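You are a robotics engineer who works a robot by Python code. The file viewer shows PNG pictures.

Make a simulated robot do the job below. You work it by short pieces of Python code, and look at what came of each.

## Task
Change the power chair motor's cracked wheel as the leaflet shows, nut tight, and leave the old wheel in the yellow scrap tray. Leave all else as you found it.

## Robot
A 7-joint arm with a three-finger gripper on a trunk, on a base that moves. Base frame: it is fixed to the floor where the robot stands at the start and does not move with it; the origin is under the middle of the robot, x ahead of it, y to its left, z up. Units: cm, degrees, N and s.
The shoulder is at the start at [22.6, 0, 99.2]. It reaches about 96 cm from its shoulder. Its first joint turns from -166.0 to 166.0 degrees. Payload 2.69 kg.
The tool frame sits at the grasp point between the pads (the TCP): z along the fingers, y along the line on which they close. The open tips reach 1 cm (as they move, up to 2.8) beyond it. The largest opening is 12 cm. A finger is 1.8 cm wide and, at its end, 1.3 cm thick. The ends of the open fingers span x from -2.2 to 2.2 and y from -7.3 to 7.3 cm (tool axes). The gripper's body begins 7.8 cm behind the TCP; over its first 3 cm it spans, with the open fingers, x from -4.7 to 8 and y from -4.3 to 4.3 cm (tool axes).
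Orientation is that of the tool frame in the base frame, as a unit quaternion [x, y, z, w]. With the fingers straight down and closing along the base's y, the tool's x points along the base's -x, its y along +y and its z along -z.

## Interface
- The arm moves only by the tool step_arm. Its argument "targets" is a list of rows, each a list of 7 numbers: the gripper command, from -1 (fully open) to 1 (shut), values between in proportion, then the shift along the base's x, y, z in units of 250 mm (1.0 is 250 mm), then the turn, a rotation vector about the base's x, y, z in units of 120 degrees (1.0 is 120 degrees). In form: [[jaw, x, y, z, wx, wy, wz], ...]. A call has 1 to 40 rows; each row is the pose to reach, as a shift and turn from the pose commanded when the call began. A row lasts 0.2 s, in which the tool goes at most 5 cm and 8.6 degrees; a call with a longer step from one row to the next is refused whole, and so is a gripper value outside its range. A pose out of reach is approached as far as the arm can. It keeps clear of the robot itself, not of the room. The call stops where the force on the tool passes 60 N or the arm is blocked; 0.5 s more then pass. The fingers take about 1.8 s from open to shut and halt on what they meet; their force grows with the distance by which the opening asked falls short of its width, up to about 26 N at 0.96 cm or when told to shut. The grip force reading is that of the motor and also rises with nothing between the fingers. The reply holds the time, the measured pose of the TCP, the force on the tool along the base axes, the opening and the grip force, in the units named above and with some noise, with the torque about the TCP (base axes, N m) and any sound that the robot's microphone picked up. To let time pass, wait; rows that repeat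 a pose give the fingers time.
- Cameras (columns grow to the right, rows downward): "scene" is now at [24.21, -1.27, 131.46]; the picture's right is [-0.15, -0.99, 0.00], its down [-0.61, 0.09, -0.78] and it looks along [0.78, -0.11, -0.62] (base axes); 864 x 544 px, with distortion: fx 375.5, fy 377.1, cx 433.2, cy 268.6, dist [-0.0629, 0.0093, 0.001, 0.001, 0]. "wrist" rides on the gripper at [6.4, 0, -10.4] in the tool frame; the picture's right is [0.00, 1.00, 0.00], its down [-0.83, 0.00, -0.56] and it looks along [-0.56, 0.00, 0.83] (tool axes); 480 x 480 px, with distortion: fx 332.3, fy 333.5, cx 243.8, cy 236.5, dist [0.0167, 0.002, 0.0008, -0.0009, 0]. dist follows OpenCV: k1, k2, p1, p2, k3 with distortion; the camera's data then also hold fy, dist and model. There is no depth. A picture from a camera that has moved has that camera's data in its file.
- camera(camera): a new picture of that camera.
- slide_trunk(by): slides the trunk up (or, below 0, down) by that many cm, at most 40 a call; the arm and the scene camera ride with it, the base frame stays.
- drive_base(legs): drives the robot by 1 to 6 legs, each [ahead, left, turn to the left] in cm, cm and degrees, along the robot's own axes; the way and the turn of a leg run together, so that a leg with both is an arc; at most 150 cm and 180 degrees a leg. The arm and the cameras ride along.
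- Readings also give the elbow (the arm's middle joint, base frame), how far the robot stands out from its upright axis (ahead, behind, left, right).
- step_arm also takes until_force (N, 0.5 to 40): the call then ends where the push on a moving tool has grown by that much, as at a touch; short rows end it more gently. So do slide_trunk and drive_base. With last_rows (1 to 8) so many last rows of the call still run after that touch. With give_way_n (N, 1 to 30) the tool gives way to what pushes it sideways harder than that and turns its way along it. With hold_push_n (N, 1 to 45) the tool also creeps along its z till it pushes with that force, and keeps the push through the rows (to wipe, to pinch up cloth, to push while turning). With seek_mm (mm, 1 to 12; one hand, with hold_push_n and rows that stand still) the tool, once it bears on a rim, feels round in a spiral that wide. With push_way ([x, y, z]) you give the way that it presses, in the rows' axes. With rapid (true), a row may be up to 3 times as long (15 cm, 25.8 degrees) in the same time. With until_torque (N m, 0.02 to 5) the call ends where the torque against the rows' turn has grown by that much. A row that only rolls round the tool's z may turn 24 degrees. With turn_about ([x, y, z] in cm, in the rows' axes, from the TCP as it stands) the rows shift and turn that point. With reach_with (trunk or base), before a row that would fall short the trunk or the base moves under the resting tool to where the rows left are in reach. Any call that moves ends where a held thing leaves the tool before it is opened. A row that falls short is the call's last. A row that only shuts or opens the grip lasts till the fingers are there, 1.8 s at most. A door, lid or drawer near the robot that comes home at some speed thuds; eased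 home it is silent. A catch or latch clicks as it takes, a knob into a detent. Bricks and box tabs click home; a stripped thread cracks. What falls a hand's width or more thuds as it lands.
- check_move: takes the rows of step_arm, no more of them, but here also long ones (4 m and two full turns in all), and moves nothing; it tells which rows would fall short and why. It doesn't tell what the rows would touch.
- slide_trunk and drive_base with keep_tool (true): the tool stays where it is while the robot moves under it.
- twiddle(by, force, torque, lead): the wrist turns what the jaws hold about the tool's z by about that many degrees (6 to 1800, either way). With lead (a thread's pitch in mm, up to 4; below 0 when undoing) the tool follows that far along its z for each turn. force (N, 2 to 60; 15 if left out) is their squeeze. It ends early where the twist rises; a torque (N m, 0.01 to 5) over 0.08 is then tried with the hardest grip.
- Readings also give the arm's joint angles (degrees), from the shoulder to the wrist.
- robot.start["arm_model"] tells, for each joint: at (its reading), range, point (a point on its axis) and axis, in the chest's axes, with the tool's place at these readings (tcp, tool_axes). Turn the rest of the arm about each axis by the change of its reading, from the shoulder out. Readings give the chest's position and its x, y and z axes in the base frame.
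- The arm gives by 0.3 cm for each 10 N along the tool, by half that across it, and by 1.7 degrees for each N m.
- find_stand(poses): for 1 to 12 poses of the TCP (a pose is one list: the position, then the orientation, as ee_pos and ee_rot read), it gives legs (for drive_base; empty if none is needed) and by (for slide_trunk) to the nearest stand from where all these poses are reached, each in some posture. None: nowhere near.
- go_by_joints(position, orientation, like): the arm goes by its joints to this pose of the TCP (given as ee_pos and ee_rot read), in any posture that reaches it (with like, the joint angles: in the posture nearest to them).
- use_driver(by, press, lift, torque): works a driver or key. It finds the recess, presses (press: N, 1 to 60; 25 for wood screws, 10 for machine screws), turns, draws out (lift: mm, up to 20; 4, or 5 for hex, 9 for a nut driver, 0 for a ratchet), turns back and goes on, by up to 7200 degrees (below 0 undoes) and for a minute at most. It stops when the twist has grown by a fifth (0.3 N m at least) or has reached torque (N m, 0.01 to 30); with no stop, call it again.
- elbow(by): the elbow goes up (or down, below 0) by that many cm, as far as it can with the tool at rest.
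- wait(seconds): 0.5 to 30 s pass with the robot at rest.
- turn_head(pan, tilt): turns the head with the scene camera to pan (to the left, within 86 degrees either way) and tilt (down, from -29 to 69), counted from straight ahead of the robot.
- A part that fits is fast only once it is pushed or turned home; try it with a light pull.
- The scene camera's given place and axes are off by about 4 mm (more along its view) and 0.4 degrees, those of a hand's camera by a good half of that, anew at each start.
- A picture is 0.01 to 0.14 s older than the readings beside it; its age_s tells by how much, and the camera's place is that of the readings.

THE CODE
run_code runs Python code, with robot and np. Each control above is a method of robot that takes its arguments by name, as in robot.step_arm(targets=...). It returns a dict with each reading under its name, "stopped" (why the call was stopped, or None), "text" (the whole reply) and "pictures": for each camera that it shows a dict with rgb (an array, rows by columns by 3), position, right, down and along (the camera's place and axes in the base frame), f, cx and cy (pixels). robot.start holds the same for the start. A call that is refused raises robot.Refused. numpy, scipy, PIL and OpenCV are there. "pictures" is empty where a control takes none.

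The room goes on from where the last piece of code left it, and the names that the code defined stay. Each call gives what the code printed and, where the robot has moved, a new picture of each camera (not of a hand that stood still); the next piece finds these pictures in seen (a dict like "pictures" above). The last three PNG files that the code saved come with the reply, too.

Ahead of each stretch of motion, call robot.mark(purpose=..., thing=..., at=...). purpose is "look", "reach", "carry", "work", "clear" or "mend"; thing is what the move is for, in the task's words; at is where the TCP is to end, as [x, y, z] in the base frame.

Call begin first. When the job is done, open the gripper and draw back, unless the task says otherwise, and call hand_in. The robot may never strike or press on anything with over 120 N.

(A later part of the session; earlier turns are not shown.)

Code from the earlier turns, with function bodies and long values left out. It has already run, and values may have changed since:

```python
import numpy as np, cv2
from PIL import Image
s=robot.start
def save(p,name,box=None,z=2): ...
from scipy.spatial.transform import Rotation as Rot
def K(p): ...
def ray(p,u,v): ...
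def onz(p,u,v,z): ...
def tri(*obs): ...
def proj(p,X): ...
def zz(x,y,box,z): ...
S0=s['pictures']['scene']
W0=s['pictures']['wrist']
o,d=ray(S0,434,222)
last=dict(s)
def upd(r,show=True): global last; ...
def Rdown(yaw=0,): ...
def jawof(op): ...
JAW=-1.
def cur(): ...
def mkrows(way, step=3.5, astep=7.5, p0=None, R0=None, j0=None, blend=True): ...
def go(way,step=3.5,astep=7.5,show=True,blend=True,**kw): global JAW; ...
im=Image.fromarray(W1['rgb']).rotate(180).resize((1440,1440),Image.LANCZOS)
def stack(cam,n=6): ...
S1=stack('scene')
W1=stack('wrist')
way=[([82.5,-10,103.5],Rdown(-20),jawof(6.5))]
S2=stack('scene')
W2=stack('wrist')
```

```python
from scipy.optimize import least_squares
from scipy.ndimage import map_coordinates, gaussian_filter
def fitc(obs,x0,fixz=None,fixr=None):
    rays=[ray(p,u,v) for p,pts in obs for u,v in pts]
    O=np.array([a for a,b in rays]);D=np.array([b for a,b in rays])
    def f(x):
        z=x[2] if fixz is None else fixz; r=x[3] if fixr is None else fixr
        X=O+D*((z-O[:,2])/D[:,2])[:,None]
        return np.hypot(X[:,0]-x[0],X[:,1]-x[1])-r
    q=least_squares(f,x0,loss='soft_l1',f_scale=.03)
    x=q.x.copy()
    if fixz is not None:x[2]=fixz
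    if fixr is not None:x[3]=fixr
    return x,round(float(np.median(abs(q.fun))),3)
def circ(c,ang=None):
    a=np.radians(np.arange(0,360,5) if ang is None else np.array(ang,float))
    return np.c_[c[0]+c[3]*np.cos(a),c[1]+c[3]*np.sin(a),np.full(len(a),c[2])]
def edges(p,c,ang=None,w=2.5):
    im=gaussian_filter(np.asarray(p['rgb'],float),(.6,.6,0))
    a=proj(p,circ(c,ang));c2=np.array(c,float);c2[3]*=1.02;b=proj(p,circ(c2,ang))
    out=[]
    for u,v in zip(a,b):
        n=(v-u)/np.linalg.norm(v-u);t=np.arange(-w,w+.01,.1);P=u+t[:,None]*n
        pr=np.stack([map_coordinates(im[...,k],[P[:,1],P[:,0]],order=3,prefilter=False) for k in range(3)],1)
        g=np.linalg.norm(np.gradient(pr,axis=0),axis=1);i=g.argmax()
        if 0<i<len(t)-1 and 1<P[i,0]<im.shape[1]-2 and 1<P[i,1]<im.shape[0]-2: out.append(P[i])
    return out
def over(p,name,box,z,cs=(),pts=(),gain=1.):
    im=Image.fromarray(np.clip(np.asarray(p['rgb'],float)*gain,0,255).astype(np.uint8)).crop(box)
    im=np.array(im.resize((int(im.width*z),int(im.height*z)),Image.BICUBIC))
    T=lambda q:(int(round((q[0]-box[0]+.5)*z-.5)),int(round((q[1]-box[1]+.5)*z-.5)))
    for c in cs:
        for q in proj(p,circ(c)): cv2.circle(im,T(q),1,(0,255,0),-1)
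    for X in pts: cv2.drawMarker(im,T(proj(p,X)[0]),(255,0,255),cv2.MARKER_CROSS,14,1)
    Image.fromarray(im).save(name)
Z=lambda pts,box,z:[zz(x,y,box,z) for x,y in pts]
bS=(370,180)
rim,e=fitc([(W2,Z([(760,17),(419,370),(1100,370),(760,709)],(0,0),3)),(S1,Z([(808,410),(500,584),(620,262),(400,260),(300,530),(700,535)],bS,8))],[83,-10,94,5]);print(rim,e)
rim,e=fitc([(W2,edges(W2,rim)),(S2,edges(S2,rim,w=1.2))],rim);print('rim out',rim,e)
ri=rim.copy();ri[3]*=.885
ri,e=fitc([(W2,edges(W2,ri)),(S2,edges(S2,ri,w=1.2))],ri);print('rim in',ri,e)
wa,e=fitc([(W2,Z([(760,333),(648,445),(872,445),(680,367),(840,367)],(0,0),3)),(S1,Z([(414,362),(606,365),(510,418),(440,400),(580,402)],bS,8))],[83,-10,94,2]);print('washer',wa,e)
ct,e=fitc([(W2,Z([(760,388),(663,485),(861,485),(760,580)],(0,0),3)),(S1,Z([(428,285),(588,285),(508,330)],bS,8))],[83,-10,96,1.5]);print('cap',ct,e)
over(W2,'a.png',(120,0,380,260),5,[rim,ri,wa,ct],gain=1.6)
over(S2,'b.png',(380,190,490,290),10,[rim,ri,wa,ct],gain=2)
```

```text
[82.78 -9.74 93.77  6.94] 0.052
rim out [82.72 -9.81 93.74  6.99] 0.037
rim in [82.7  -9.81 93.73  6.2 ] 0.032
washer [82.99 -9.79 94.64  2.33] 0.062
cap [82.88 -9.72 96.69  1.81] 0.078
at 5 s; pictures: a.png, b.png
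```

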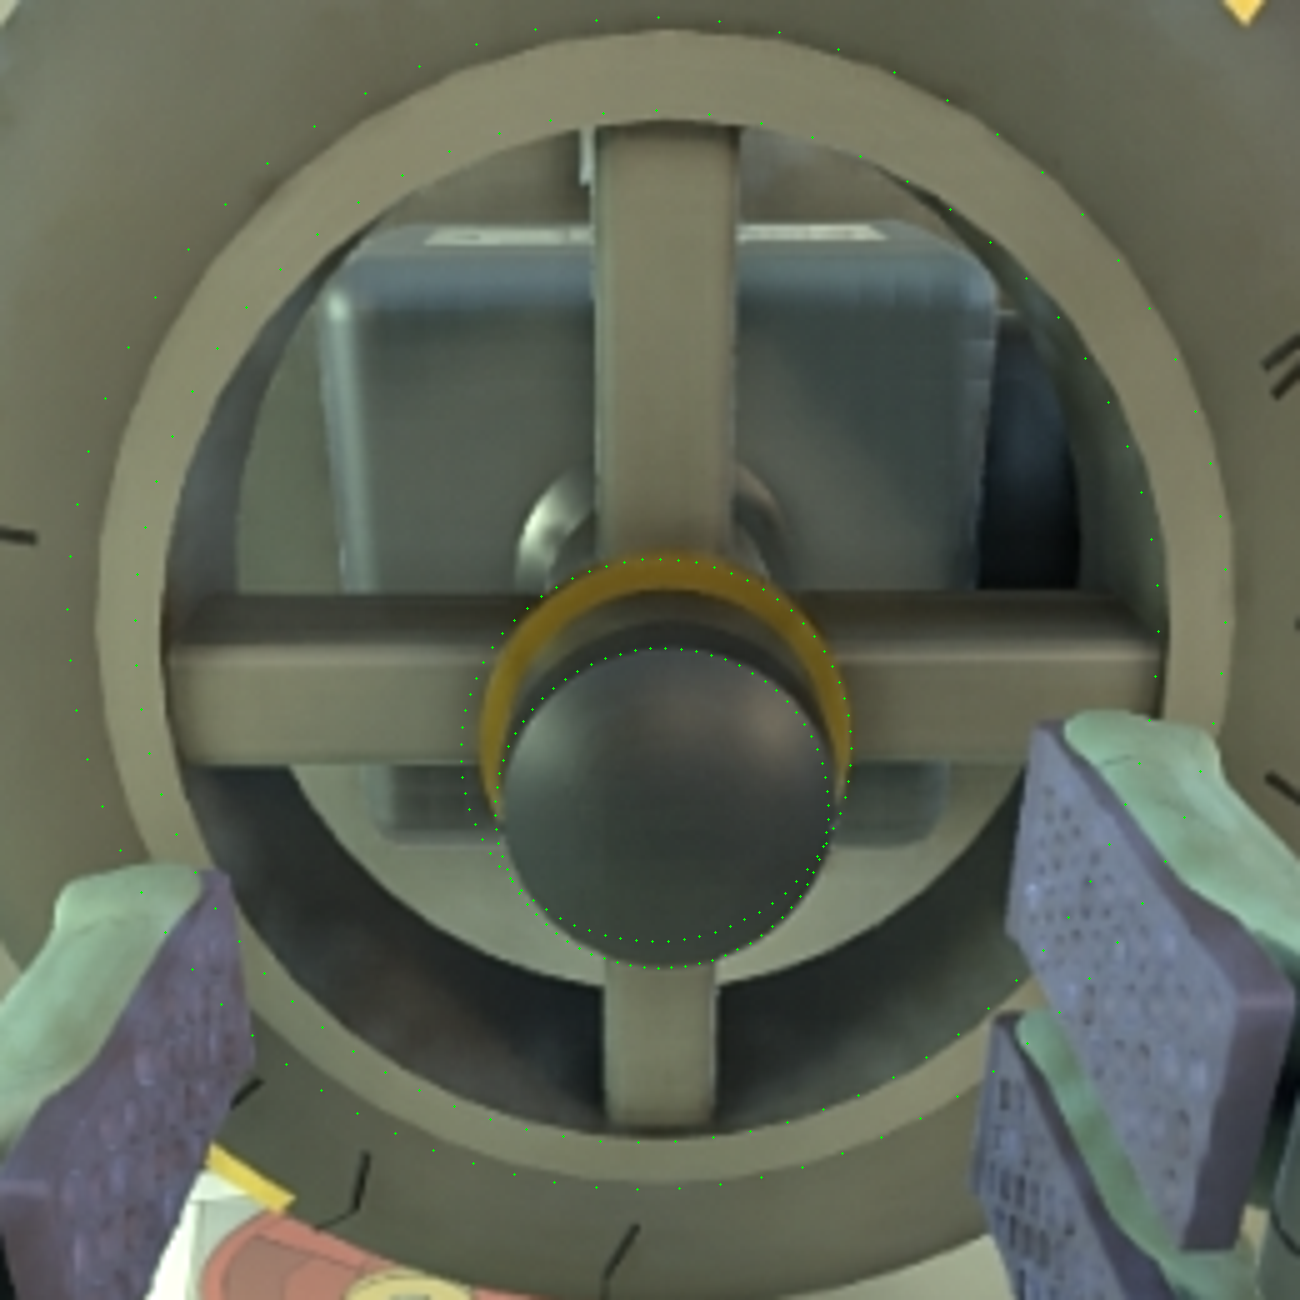

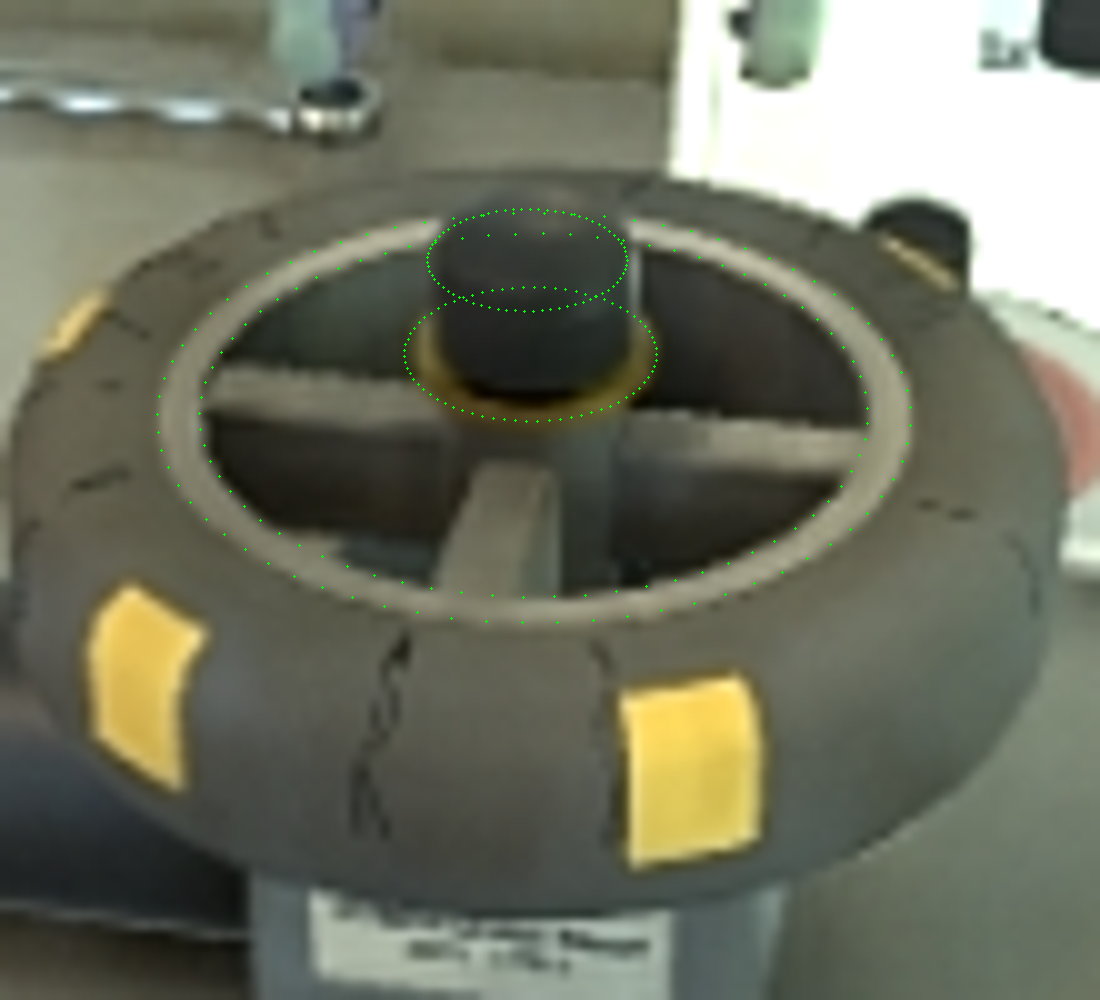

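```python
np.set_printoptions(precision=4,suppress=True)
for i in range(4):
    r=robot.camera(camera='wrist');p=r['pictures']['wrist'];print(p['position'],p['right'],p['along'])
print(r.keys(),r['text'])
np.set_printoptions(precision=2,suppress=True)
over(S2,'a.png',(490,240,650,410),8,gain=1.3)
over(W2,'b.png',(120,120,400,330),5,gain=1.6)
over(S1,'c.png',(110,200,330,370),6,gain=1.3)
```

```text
[ 76.38  -7.83 113.95] [ 0.3332  0.9429 -0.0031] [ 0.5239 -0.1879 -0.8309]
[ 76.38  -7.83 113.95] [ 0.3332  0.9429 -0.0031] [ 0.5239 -0.1879 -0.8309]
[ 76.38  -7.83 113.95] [ 0.3332  0.9429 -0.0031] [ 0.5239 -0.1879 -0.8309]
[ 76.38  -7.83 113.95] [ 0.3332  0.9429 -0.0031] [ 0.5239 -0.1879 -0.8309]
dict_keys(['stopped', 'text', 'taken', 'pictures']) taken
at 5 s; pictures: a.png, b.png, c.png
```

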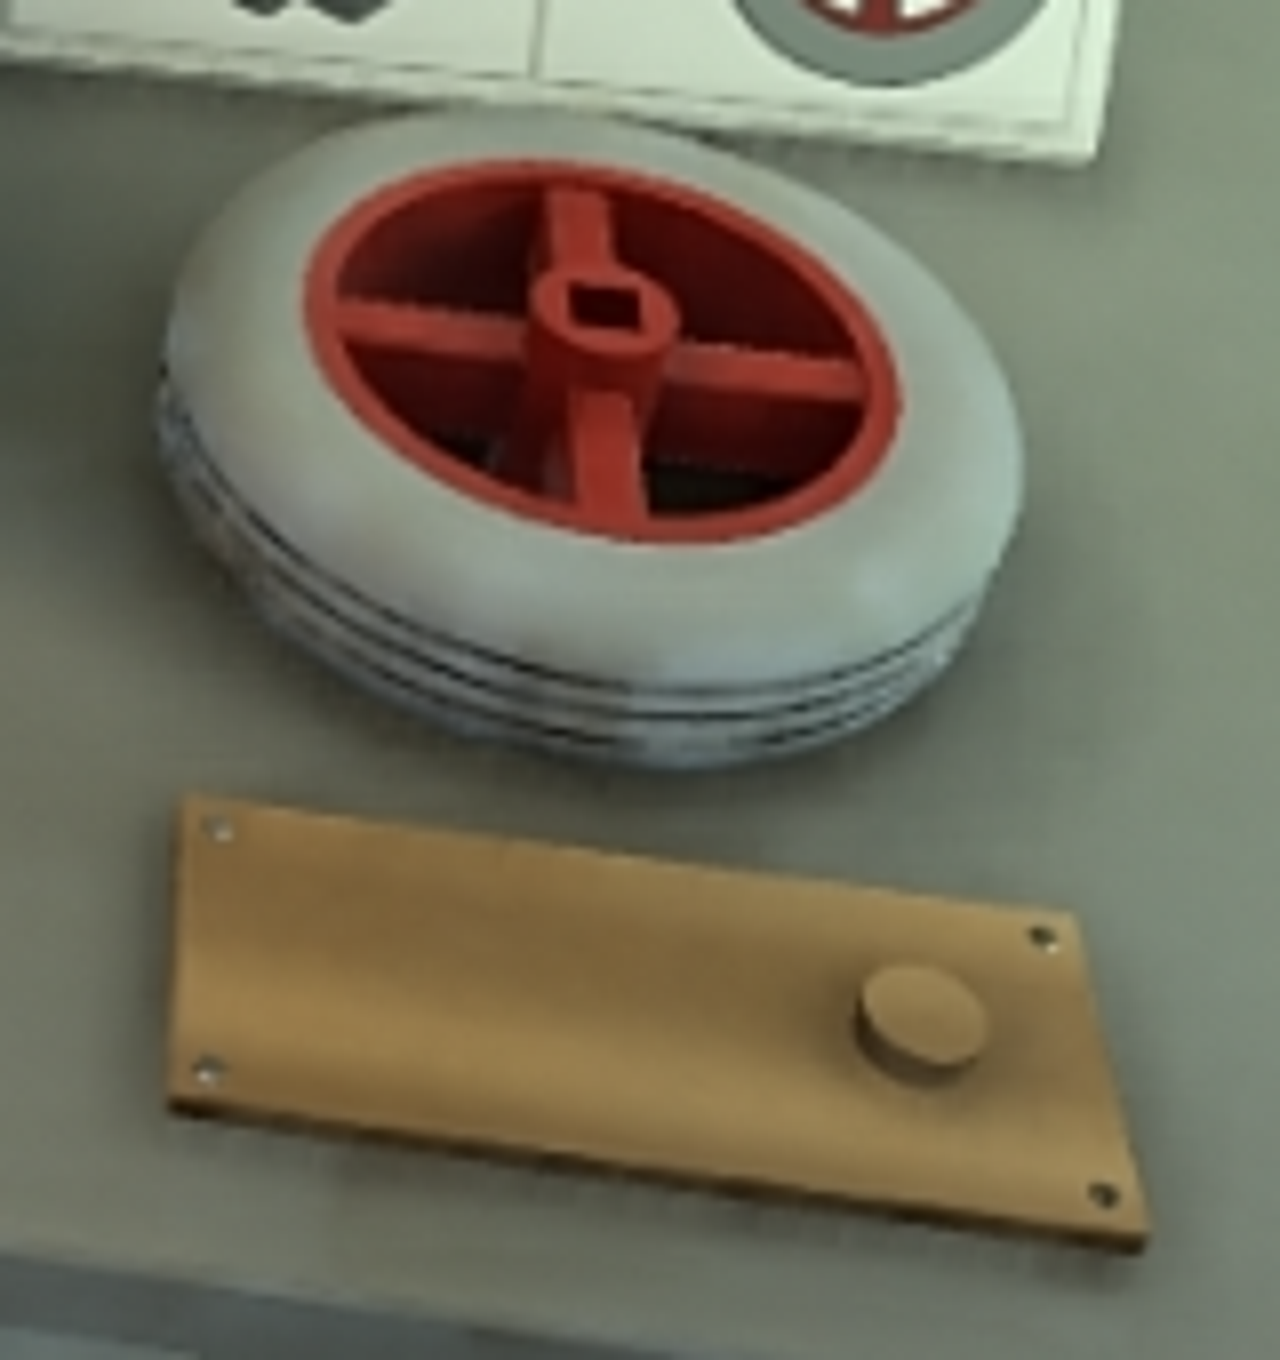

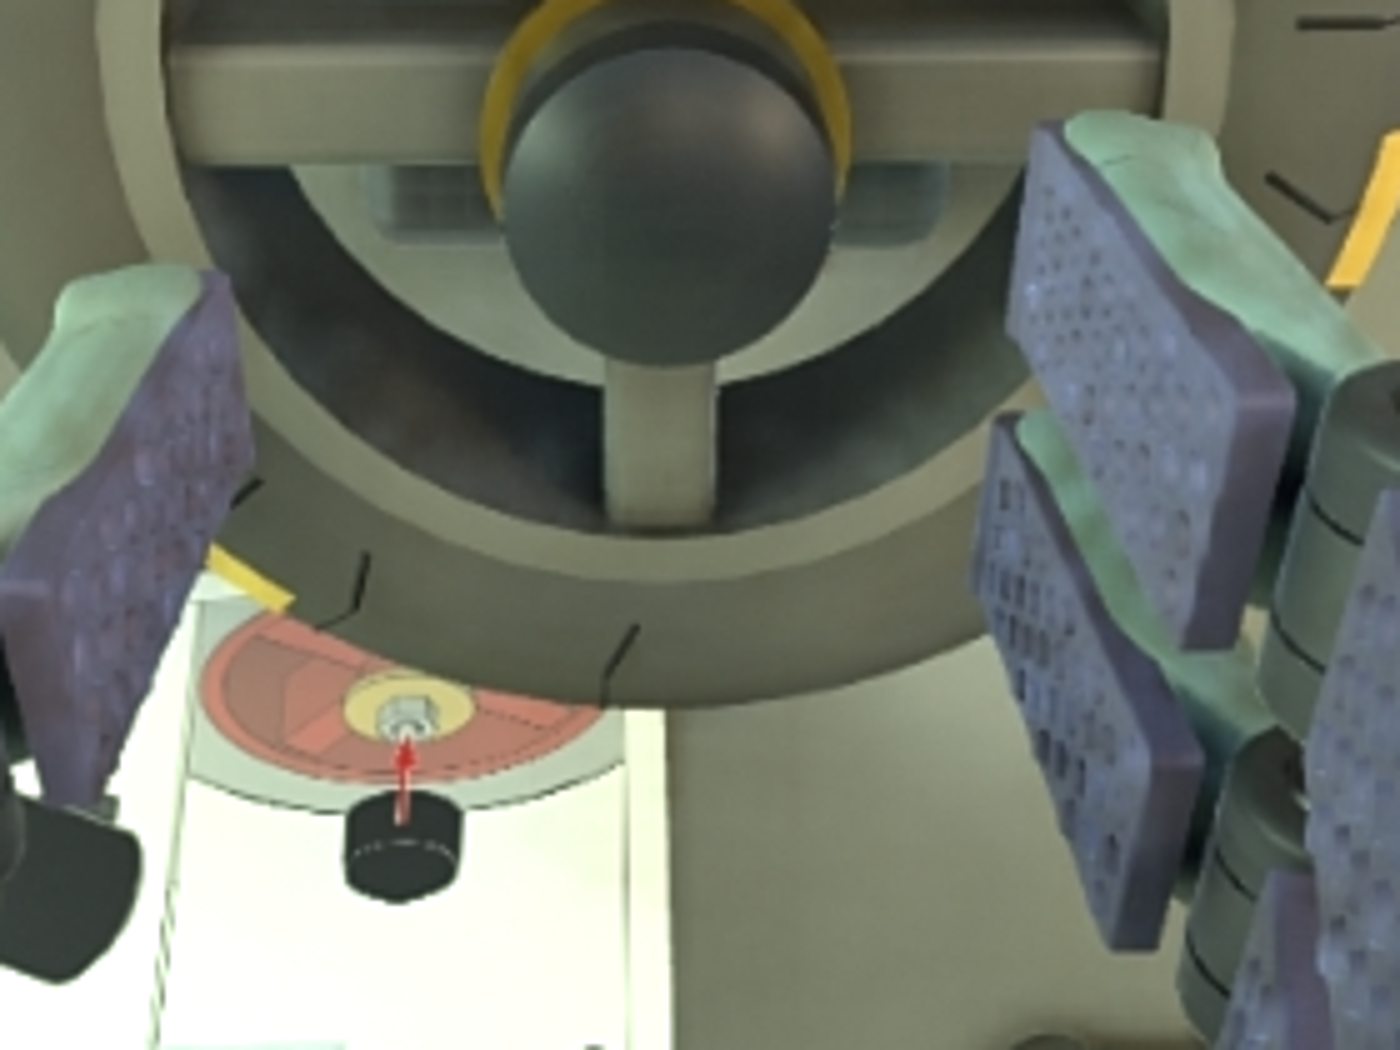

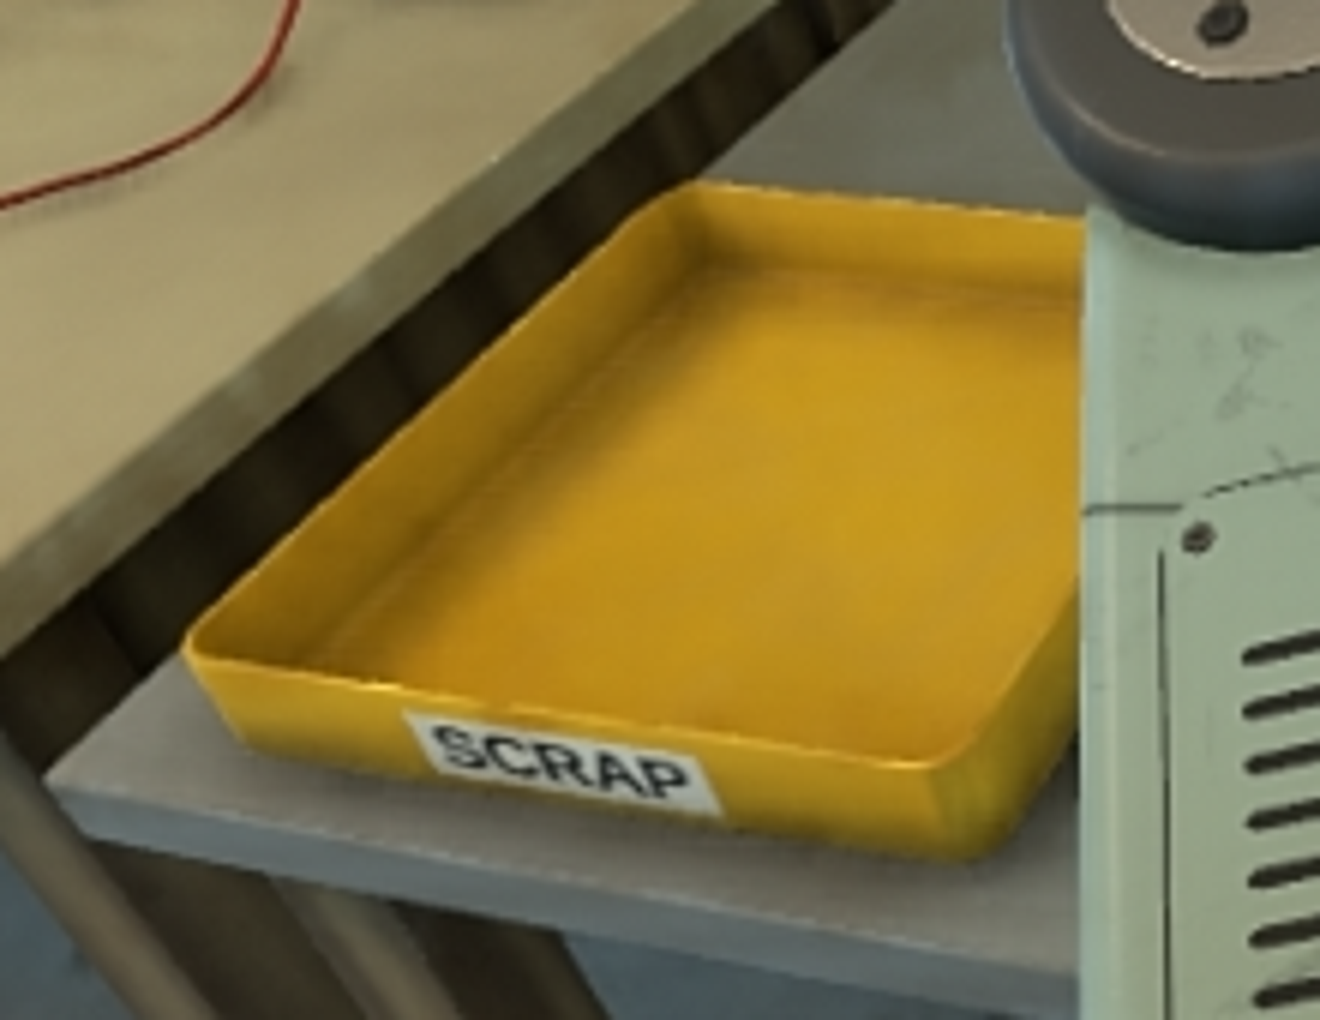

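```python
CAL={'scene':np.zeros(6),'wrist':np.zeros(6)}
def kind(p): return 'scene' if p['cx']>400 else 'wrist'
def cor(p,d=None):
    p=p.get('raw',p)
    if d is None: d=CAL[kind(p)]
    M=np.c_[p['right'],p['down'],p['along']]
    q=dict(p);q['raw']=p;q['position']=np.array(p['position'])+M@d[:3]
    M=M@Rot.from_rotvec(d[3:],degrees=True).as_matrix()
    q['right'],q['down'],q['along']=M.T
    return q
def rays(p,uv):
    n=cv2.undistortPoints(np.array(uv,float).reshape(-1,1,2),K(p),np.array(p['dist'],float))[:,0]
    return n[:,:1]*p['right']+n[:,1:]*p['down']+p['along']
def cres(p,uv,c):
    uv=np.array(uv,float);D=rays(p,uv);X=p['position']+D*((c[2]-p['position'][2])/D[:,2])[:,None]
    a=np.degrees(np.arctan2(X[:,1]-c[1],X[:,0]-c[0]))
    A=proj(p,circ(c,a));B=proj(p,circ(c,a+.5));t=B-A;t/=np.linalg.norm(t,axis=1)[:,None]
    return (uv-A)[:,0]*t[:,1]-(uv-A)[:,1]*t[:,0]
def trace(p,pts,z,ang=None,w=2,c0=None):
    X=np.array([onz(p,u,v,z) for u,v in pts]);m=X.mean(0)
    c,_=fitc([(p,pts)],c0 if c0 is not None else [m[0],m[1],z,np.linalg.norm(X[0]-m)],fixz=z)
    for ww in (w,1.2):
        E=edges(p,c,ang,ww);c,_=fitc([(p,E)],c,fixz=z)
    E=np.array(E);e=cres(p,E,c);E=E[abs(e)<.6]
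    return E,c
CO=[] # circle observations
def addc(name,p,pts,z,**k):
    E,c=trace(p,pts,z,**k);CO.append((name,p,E));print(name,kind(p),len(E),c)
addc('oo',W2,Z([(760,17),(419,370),(1100,370),(760,709)],(0,0),3),93.7)
addc('oi',W2,Z([(665,120),(163,650),(1168,650),(660,1135)],(120,0),5),93.7)
addc('oo',S2,proj(S2,circ(rim,[0,90,180,270])),93.7,w=1.2)
addc('oi',S2,proj(S2,circ(ri,[0,90,180,270])),93.7,w=1.2)
b2=(490,240)
addc('no',S2,Z([(303,300),(540,157),(903,400),(680,545)],b2,8),85.7)
W1r=lambda pts:[zz(1439-x,1439-y,(0,0),3) for x,y in pts]
addc('no',W1,W1r([(668,940),(870,757),(1109,990),(910,1180)]),85.7)
addc('no',W0,Z([(250,718),(350,657),(459,725),(360,789)],(0,0),2),85.7)
addc('ped',W0,Z([(308,486),(330,467),(352,487),(330,505)],(0,0),2),82.3,w=1.2)
addc('ped',S2,Z([(862,1005),(915,965),(988,1025),(935,1065)],b2,8),82.3,w=1.2)
bl=(430,100)
PO=[('fl',S2,zz(219,828,b2,8)),('nl',S2,zz(208,1069,b2,8)),('fr',S2,zz(1043,937,b2,8)),('nr',S2,zz(1103,1194,b2,8)),
('fl',W0,zz(541,577,(0,0),2)),('nl',W0,zz(581,501,(0,0),2)),('nr',W0,zz(286,414,(0,0),2)),('fr',W0,zz(267,505,(0,0),2)),('fl',W1,W1r([(562,1400)])[0]),
('foot',S2,zz(459,983,bS,8)),('foot',W0,zz(722,699,(0,0),2)),
('sp',S2,zz(347,157,bS,8)),('sp',W1,zz(220,262,(380,340),8)),('sp',W2,zz(991,1015,(0,0),3)),
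('g1',S2,zz(397,520,bl,6)),('g1',W1,W1r([(541,282)])[0]),('g1',W2,zz(443,1070,(0,0),3)),
('c5',S2,zz(353,555,bl,6)),('c5',W1,W1r([(504,317)])[0]),('c5',W2,zz(492,1025,(0,0),3)),
('c6',S2,zz(1028,772,bl,6)),('c6',W1,W1r([(1138,514)])[0]),
('c7',W2,zz(602,868,(0,0),3)),('c7',W1,W1r([(428,453)])[0]),
('hub',S2,zz(604,308,b2,8)),('hub',W1,W1r([(889,932)])[0]),('hub',W0,zz(354,741,(0,0),2))]
def toolcam(d=None):
    a=np.radians(33.75)
    p=dict(W2);p.pop('raw',None)
    # nominal wrist camera in the tool frame
    p['position']=np.array([6.4,0,-10.4]);p['right']=np.array([0,1.,0]);p['down']=np.array([-np.cos(a),0,-np.sin(a)]);p['along']=np.array([-np.sin(a),0,np.cos(a)])
    return cor(p,d)
def BA():
    pics=[];idx={}
    for _,p,_ in CO+PO:
        if id(p) not in idx: idx[id(p)]=len(pics);pics.append(p)
    cn=sorted({n for n,_,_ in CO});pn=sorted({n for n,_,_ in PO})
    c0=[];
    for n in cn: c0+=list(CI[n])
    p0=[]
    for n in pn: p0+=list(tri(*[(p,*uv) for m,p,uv in PO if m==n])[0])
    x0=np.r_[np.zeros(12+6*len(pics)),c0,p0];o1=12+6*len(pics);o2=o1+4*len(cn)
    def un(x): return {'scene':x[:6],'wrist':x[6:12]},x[12:o1].reshape(-1,6),dict(zip(cn,x[o1:o2].reshape(-1,4))),dict(zip(pn,x[o2:].reshape(-1,3)))
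    def f(x):
        cal,dp,C,P=un(x);Q=[cor(p,cal[kind(p)]+dp[i]) for i,p in enumerate(pics)]
        r=[cal['scene']/np.array([.3,.3,.5,.3,.3,.3]),cal['wrist']/np.array([.15,.15,.25,.18,.18,.18]),(dp/np.array([.02,.02,.02,.04,.04,.04])).ravel()]
        for n,p,E in CO: r.append(cres(Q[idx[id(p)]],E,C[n])/(.15*np.sqrt(len(E)/5)))
        for n,p,uv in PO: r.append((proj(Q[idx[id(p)]],P[n])[0]-uv)/.35)
        r.append(extra(C,P,cal))
        return np.concatenate(r)
    q=least_squares(f,x0,loss='soft_l1',f_scale=2)
    sd=np.sqrt(np.diag(np.linalg.pinv(q.jac.T@q.jac)))
    cal,dp,C,P=un(q.x);cs,_,Cs,Ps=un(sd)
    CAL.update(cal);print('cost',q.cost,len(q.fun))
    for k in cal: print(k,cal[k],cs[k])
    for k in C: print(k,C[k],Cs[k])
    for k in P: print(k,P[k],Ps[k])
    CI.update(C)
    return C,P
CI={'oo':rim,'oi':ri,'no':[74,-33.7,85.7,6.8],'ped':[56.5,-33.5,82.3,1.3]}
def extra(C,P,cal):
    return np.r_[(C['oo'][:3]-C['oi'][:3])/[.01,.01,.05],(C['oo'][3]-C['no'][3])/.03,[(P[k][2]-P['fl'][2])/.02 for k in('nl','nr','fr')],(P['hub'][:2]-C['no'][:2])/.02]
C,P=BA()
T=toolcam();bb=(120,120)
for n,(x,y),yy in [('L near',(230,280),-3.235),('L far',(256,462),-3.235),('R1 near',(1032,130),3.235),('R1 far',(1006,325),3.235),('R2 near',(993,420),3.235),('R2 far',(971,580),3.235)]:
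    o,d=ray(T,*zz(x,y,bb,5));print(n,o+d*(yy-o[1])/d[1])
```

```text
oo wrist 63 [82.79 -9.61 93.7   6.87]
oi wrist 67 [82.79 -9.61 93.7   6.13]
oo scene 68 [82.78 -9.84 93.7   7.01]
oi scene 65 [82.74 -9.83 93.7   6.21]
no scene 72 [ 73.73 -33.57  85.7    6.91]
no wrist 72 [ 74.19 -33.45  85.7    6.79]
no wrist 72 [ 73.2  -33.47  85.7    6.8 ]
ped wrist 72 [ 56.48 -33.8   82.3    1.18]
ped scene 72 [ 56.66 -33.97  82.3    1.18]
cost 27.66967813223094 722
scene [-0.12  0.11  0.08 -0.11  0.02 -0.01] [0.18 0.18 0.24 0.11 0.12 0.09]
wrist [-0.16  0.   -0.1   0.13 -0.02 -0.02] [0.15 0.13 0.21 0.07 0.09 0.09]
no [ 74.32 -33.88  84.83   7.  ] [0.15 0.15 0.2  0.01]
oi [82.74 -9.73 93.41  6.23] [0.15 0.16 0.2  0.02]
oo [82.74 -9.73 93.41  6.99] [0.15 0.16 0.2  0.02]
ped [ 56.85 -34.14  81.67   1.2 ] [0.16 0.15 0.22 0.01]
c5 [100.08 -25.23  91.28] [0.16 0.16 0.21]
c6 [ 89.34 -49.15  86.1 ] [0.32 0.28 0.36]
c7 [ 98.57 -21.04  86.46] [0.17 0.17 0.22]
fl [ 64.5  -21.73  80.73] [0.16 0.16 0.21]
foot [76.79 -7.65 80.55] [0.23 0.17 0.25]
fr [ 58.86 -38.25  80.73] [0.15 0.15 0.21]
g1 [100.28 -26.9   92.49] [0.16 0.16 0.21]
hub [ 74.32 -33.89  85.76] [0.15 0.15 0.21]
nl [ 58.48 -19.63  80.73] [0.16 0.16 0.21]
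nr [ 52.77 -36.13  80.73] [0.15 0.15 0.21]
sp [118.12  -9.26  81.17] [0.28 0.19 0.27]
L near [ 1.19 -3.23  1.74]
L far [-0.45 -3.23  1.76]
R1 near [1.96 3.23 3.03]
R1 far [0.24 3.23 2.99]
R2 near [-0.7   3.23  2.98]
R2 far [-2.43  3.23  2.97]
at 5 s; pictures: none, as the robot has not moved
```

```python
Rt0=Rot.from_quat(s['ee_rot']).as_matrix()
def toolcam(d=None):
    p=dict(W0)
    p['position']=Rt0.T@(W0['position']-np.array(s['ee_pos']))
    for k in('right','down','along'): p[k]=Rt0.T@W0[k]
    return cor(p,d)
T0=toolcam(np.zeros(6));MT0=np.c_[T0['right'],T0['down'],T0['along']]
def toolpose(p):
    p=p.get('raw',p);M=np.c_[p['right'],p['down'],p['along']];R=Rot.from_matrix(M@MT0.T)
    return p['position']-R.apply(T0['position']),R
print(toolpose(W2)[0],toolpose(W2)[1].as_quat().round(4).tolist(),last['ee_pos'],last['ee_rot'])
FP=[((230,280),-3.235),((256,462),-3.235),((1032,130),3.235),((1006,325),3.235),((993,420),3.235),((971,580),3.235)]
def fing(d):
    T=toolcam(d);out=[]
    for (x,y),yy in FP:
        o,dd=ray(T,*zz(x,y,bb,5));out.append(o+dd*(yy-o[1])/dd[1])
    return np.array(out)
ex0=extra
def extra(C,P,cal):
    F=fing(cal['wrist'])
    return np.r_[ex0(C,P,cal),(F[:2,2].mean()-F[2:,2].mean())/.15,(F[:2,0].mean()+F[2:,0].mean())/2/.07]
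C,P=BA();print(fing(CAL['wrist']))
W2c=cor(W2);S2c=cor(S2)
wa,e=fitc([(W2c,Z([(760,333),(648,445),(872,445),(680,367),(840,367)],(0,0),3)),(S2c,Z([(414,362),(606,365),(510,418),(440,400),(580,402)],bS,8))],[83,-10,94,2]);print('washer',wa,e)
ct,e=fitc([(W2c,Z([(760,388),(663,485),(861,485),(760,580)],(0,0),3)),(S2c,Z([(428,285),(588,285),(508,330)],bS,8))],[83,-10,96,1.5]);print('cap',ct,e)
for z in (94.4,94.8): print(trace(W2c,Z([(760,333),(648,445),(872,445),(680,367),(840,367)],(0,0),3),z,ang=np.arange(70,250,5),c0=wa)[1])
for z in (96.5,97): print(trace(W2c,Z([(760,388),(663,485),(861,485),(760,580)],(0,0),3),z)[1])
```

```text
[ 82.38 -10.01 103.55] [0.1707, 0.9853, -0.0015, 0.0003] [82.36, -10.01, 103.57] [0.171, 0.985, 0.0, -0.001]
cost 28.152546909401366 724
scene [-0.24  0.12  0.09 -0.1   0.01  0.02] [0.13 0.18 0.15 0.11 0.11 0.09]
wrist [-0.03  0.02 -0.07  0.14 -0.02 -0.  ] [0.03 0.11 0.16 0.07 0.09 0.08]
no [ 74.38 -33.77  84.8    7.01] [0.07 0.05 0.19 0.01]
oi [82.82 -9.62 93.38  6.24] [0.07 0.04 0.18 0.01]
oo [82.82 -9.62 93.38  6.99] [0.07 0.04 0.18 0.02]
ped [ 56.89 -34.02  81.63   1.2 ] [0.09 0.05 0.21 0.01]
c5 [100.15 -25.13  91.25] [0.11 0.07 0.21]
c6 [ 89.41 -49.06  86.06] [0.3  0.26 0.35]
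c7 [ 98.65 -20.93  86.44] [0.12 0.07 0.22]
fl [ 64.56 -21.61  80.7 ] [0.07 0.05 0.2 ]
foot [76.84 -7.53 80.53] [0.19 0.07 0.25]
fr [ 58.9  -38.14  80.7 ] [0.09 0.07 0.2 ]
g1 [100.35 -26.8   92.46] [0.11 0.07 0.2 ]
hub [ 74.38 -33.77  85.72] [0.07 0.05 0.2 ]
nl [ 58.53 -19.5   80.7 ] [0.09 0.05 0.2 ]
nr [ 52.81 -36.02  80.7 ] [0.08 0.07 0.2 ]
sp [118.21  -9.15  81.14] [0.25 0.09 0.26]
[[ 0.86 -3.23  2.34]
 [-0.87 -3.23  2.38]
 [ 2.11  3.23  2.45]
 [ 0.47  3.23  2.39]
 [-0.42  3.23  2.37]
 [-2.06  3.23  2.34]]
washer [82.92 -9.69 94.31  2.24] 0.009
cap [82.99 -9.67 96.32  1.84] 0.008
[82.88 -9.67 94.4   2.23]
[82.74 -9.63 94.8   2.18]
[82.92 -9.68 96.5   1.83]
[82.73 -9.63 97.    1.78]
at 5 s; pictures: none, as the robot has not moved
```

```python
AX=np.array([82.85,-9.65])
CMD=[np.array([82.35,-10,103.62]),Rdown(-19.9)]
def sync():
    CMD[0],CMD[1]=cur()
def run(rows,show=True,**kw):
    global JAW
    r=robot.step_arm(targets=rows,**kw);JAW=rows[-1][0];upd(r,show)
    if r['stopped'] or any(k in kw for k in('hold_push_n','give_way_n','turn_about')): sync()
    else:
        CMD[0]=CMD[0]+np.array(rows[-1][1:4])*25;CMD[1]=Rot.from_rotvec(np.array(rows[-1][4:])*120,degrees=True)*CMD[1]
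    return r
def go(way,step=3.5,astep=7.5,show=True,blend=True,**kw):
    return run(mkrows(way,step,astep,CMD[0],CMD[1],blend=blend),show,**kw)
def chk(way,**k): print(robot.check_move(targets=mkrows(way,p0=CMD[0],R0=CMD[1],**k))['text'])
def grip(op,n=1,**k): return run([[jawof(op),0,0,0,0,0,0]]*n,**k)
def look(cam='wrist',n=4): return cor(stack(cam,n))
robot.mark(purpose='reach',thing='cap over the nut',at=[*AX,97.75])
go([([*AX,101],Rdown(-19.2),jawof(5.8)),([*AX,97.75],Rdown(-19.2),jawof(5.2))],step=2)
W3=look();S3=look('scene')
print(toolpose(W3)[0])
over(W3,'a.png',(90,60,400,370),4,[CI['oo'],CI['oi'],[*AX,96.7,1.8],[*AX,94.5,2.2]],gain=1.5)
over(S3,'b.png',(380,170,490,270),10,gain=2)
```

```text
{'stopped': None, 'clock': 6.4, 'ee_pos': [82.95, -9.57, 97.53], 'ee_rot': [0.166, 0.986, 0.001, -0.001], 'wrist_force': [-0.1, 0.0, 0.2], 'torque': [0.02, -0.01, -0.02], 'opening': 5.08, 'grip_force': 0.0, 'joint angles': [-24.1, 105.5, 77.4, 63.6, -98.8, -108.0, -23.5], 'elbow': [55.24, 10.81, 109.57]}
[82.95 -9.65 97.54]
at 6 s; pictures: scene, wrist, a.png, b.png
```

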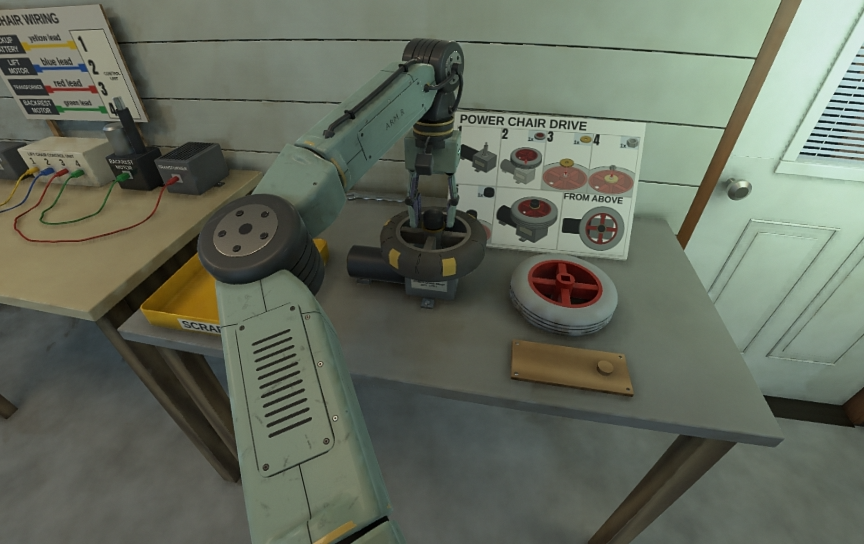

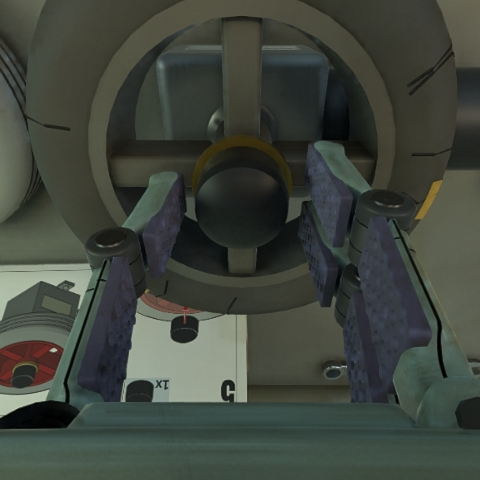

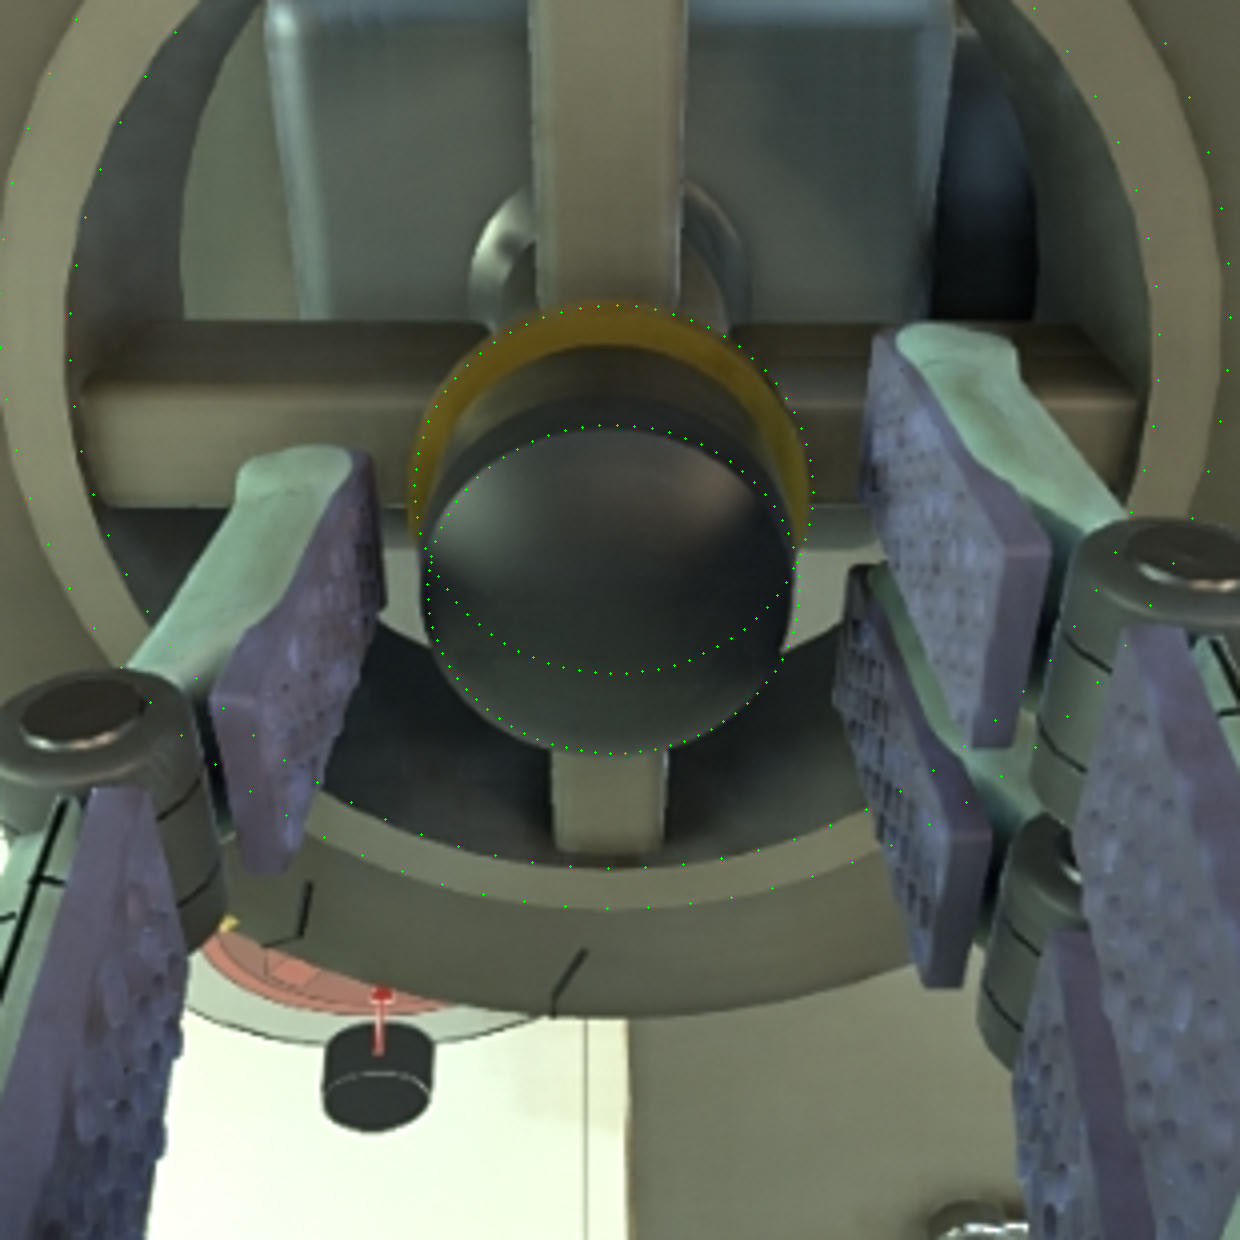

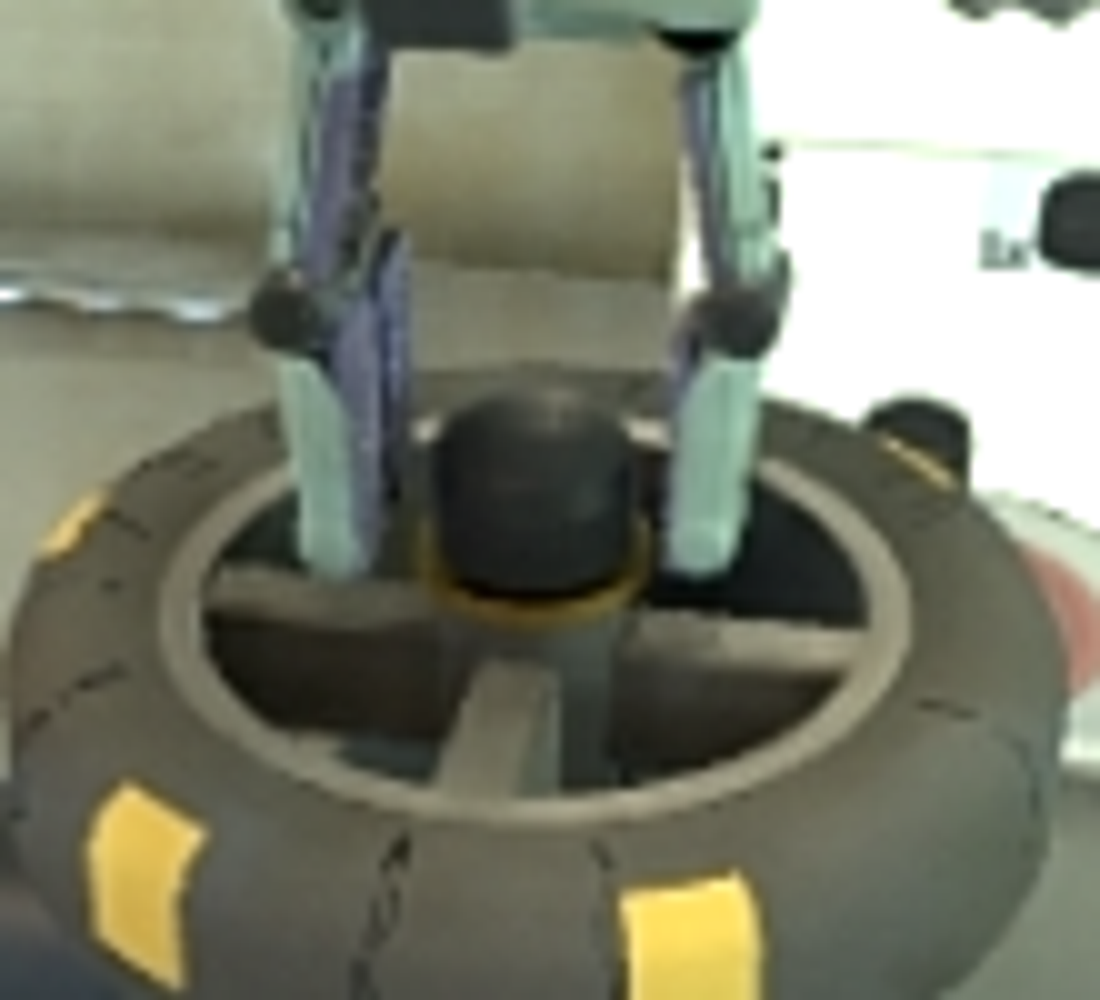

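```python
def addp(name,p,c,ang=None,w=2):
    pc=cor(p);E,c2=trace(pc,proj(pc,circ(c,[0,90,180,270])),c[2],ang=ang,w=w,c0=np.array(c,float));CO.append((name,pc['raw'],E));print(name,len(E),c2)
A3=np.r_[np.arange(85,250,5),np.arange(-50,5,5)]
addp('oo',W3,CI['oo'],A3);addp('oi',W3,CI['oi'],A3)
CI['wa']=np.array([*AX,94.5,2.22]);CI['ct']=np.array([*AX,96.7,1.8])
for p in (W2,W3):
    addp('wa',p,CI['wa'],np.arange(65,255,5));addp('ct',p,CI['ct'])
C,P=BA()
W3=cor(W3);b3=(90,60)
o,d=ray(W3,*zz(608,345,b3,4))
for z in(94.4,94.6,94.8,95): print(z,np.linalg.norm((o+d*(z-o[2])/d[2])[:2]-C['ct'][:2]))
T=toolcam()
for (x,y),yy in [((373,458),-2.54),((386,606),-2.54),((873,340),2.54),((860,500),2.54),((847,572),2.54),((833,700),2.54)]:
    o,d=ray(T,*zz(x,y,b3,4));print(o+d*(yy-o[1])/d[1])
```

```text
oo 37 [82.83 -9.71 93.38  6.98]
oi 43 [82.82 -9.71 93.38  6.23]
wa 36 [82.85 -9.66 94.5   2.22]
ct 67 [82.84 -9.66 96.7   1.81]
wa 31 [82.79 -9.7  94.5   2.2 ]
ct 67 [82.87 -9.73 96.7   1.81]
cost 66.10404523235879 1011
scene [-0.26  0.15  0.13 -0.06  0.07  0.01] [0.13 0.18 0.15 0.11 0.11 0.08]
wrist [-0.01  0.02 -0.08  0.11 -0.1  -0.  ] [0.03 0.11 0.16 0.06 0.08 0.07]
ct [82.79 -9.66 96.87  1.79] [0.07 0.03 0.19 0.01]
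no [ 74.38 -33.81  84.82   7.01] [0.07 0.05 0.19 0.01]
oi [82.83 -9.67 93.38  6.24] [0.06 0.03 0.18 0.01]
oo [82.83 -9.67 93.38  6.99] [0.06 0.03 0.18 0.01]
ped [ 56.89 -34.05  81.65   1.2 ] [0.09 0.05 0.21 0.01]
wa [83.1  -9.76 93.77  2.32] [0.08 0.04 0.22 0.02]
c5 [100.12 -25.18  91.3 ] [0.11 0.07 0.2 ]
c6 [ 89.41 -49.13  86.08] [0.3  0.25 0.35]
c7 [ 98.62 -21.    86.48] [0.11 0.07 0.22]
fl [ 64.56 -21.65  80.71] [0.07 0.05 0.2 ]
foot [76.84 -7.58 80.55] [0.19 0.07 0.25]
fr [ 58.9  -38.17  80.71] [0.09 0.07 0.2 ]
g1 [100.32 -26.85  92.51] [0.11 0.07 0.2 ]
hub [ 74.38 -33.81  85.74] [0.07 0.05 0.2 ]
nl [ 58.54 -19.53  80.71] [0.09 0.05 0.2 ]
nr [ 52.81 -36.04  80.71] [0.08 0.06 0.2 ]
sp [118.18  -9.25  81.17] [0.25 0.08 0.26]
94.4 1.6993578232807471
94.6 1.7660542528267031
94.8 1.8327539342296322
95 1.8994565249213282
[ 0.88 -2.54  2.46]
[-0.78 -2.54  2.3 ]
[2.11 2.54 2.56]
[0.5  2.54 2.3 ]
[-0.49  2.54  2.57]
[-2.17  2.54  2.57]
at 6 s; pictures: none, as the robot has not moved
```

```python
CO[:]=[c for c in CO if c[0]!='wa']
AX=np.array([82.82,-9.67])
run([[jawof(4.2),-.08/25,0,.15/25,0,0,0]],show=False)
grip(2.4,2)
W4=look();CAPG=toolpose(W4)[0];print(CAPG)
robot.mark(purpose='work',thing='cap over the nut',at=[*AX,102.5])
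go([(CMD[0]+[0,0,4.6],None,None)],step=.6,until_force=35)
W5=look()
over(W4,'a.png',(90,60,400,370),3,gain=1.5)
over(W5,'b.png',(140,50,360,270),5,gain=1.5)
```

```text
{'stopped': None, 'clock': 7.9, 'ee_pos': [82.9, -9.61, 97.76], 'ee_rot': [0.167, 0.986, 0.0, 0.0], 'wrist_force': [-0.2, -2.8, -0.3], 'torque': [-0.03, 0.0, -0.03], 'opening': 3.7, 'grip_force': 25.8, 'joint angles': [-23.9, 105.7, 77.2, 63.3, -98.9, -108.2, -23.4], 'elbow': [55.34, 11.06, 109.79]}
[82.84 -9.65 97.74]
{'stopped': None, 'clock': 10.4, 'ee_pos': [82.84, -9.52, 102.33], 'ee_rot': [0.167, 0.986, 0.001, 0.0], 'wrist_force': [0.3, 0.0, -0.6], 'torque': [0.0, 0.01, 0.0], 'opening': 3.7, 'grip_force': 26.0, 'joint angles': [-21.1, 109.1, 75.3, 56.9, -98.9, -112.4, -20.9], 'elbow': [55.2, 8.63, 111.71]}
at 10 s; pictures: scene, wrist, a.png, b.png
```

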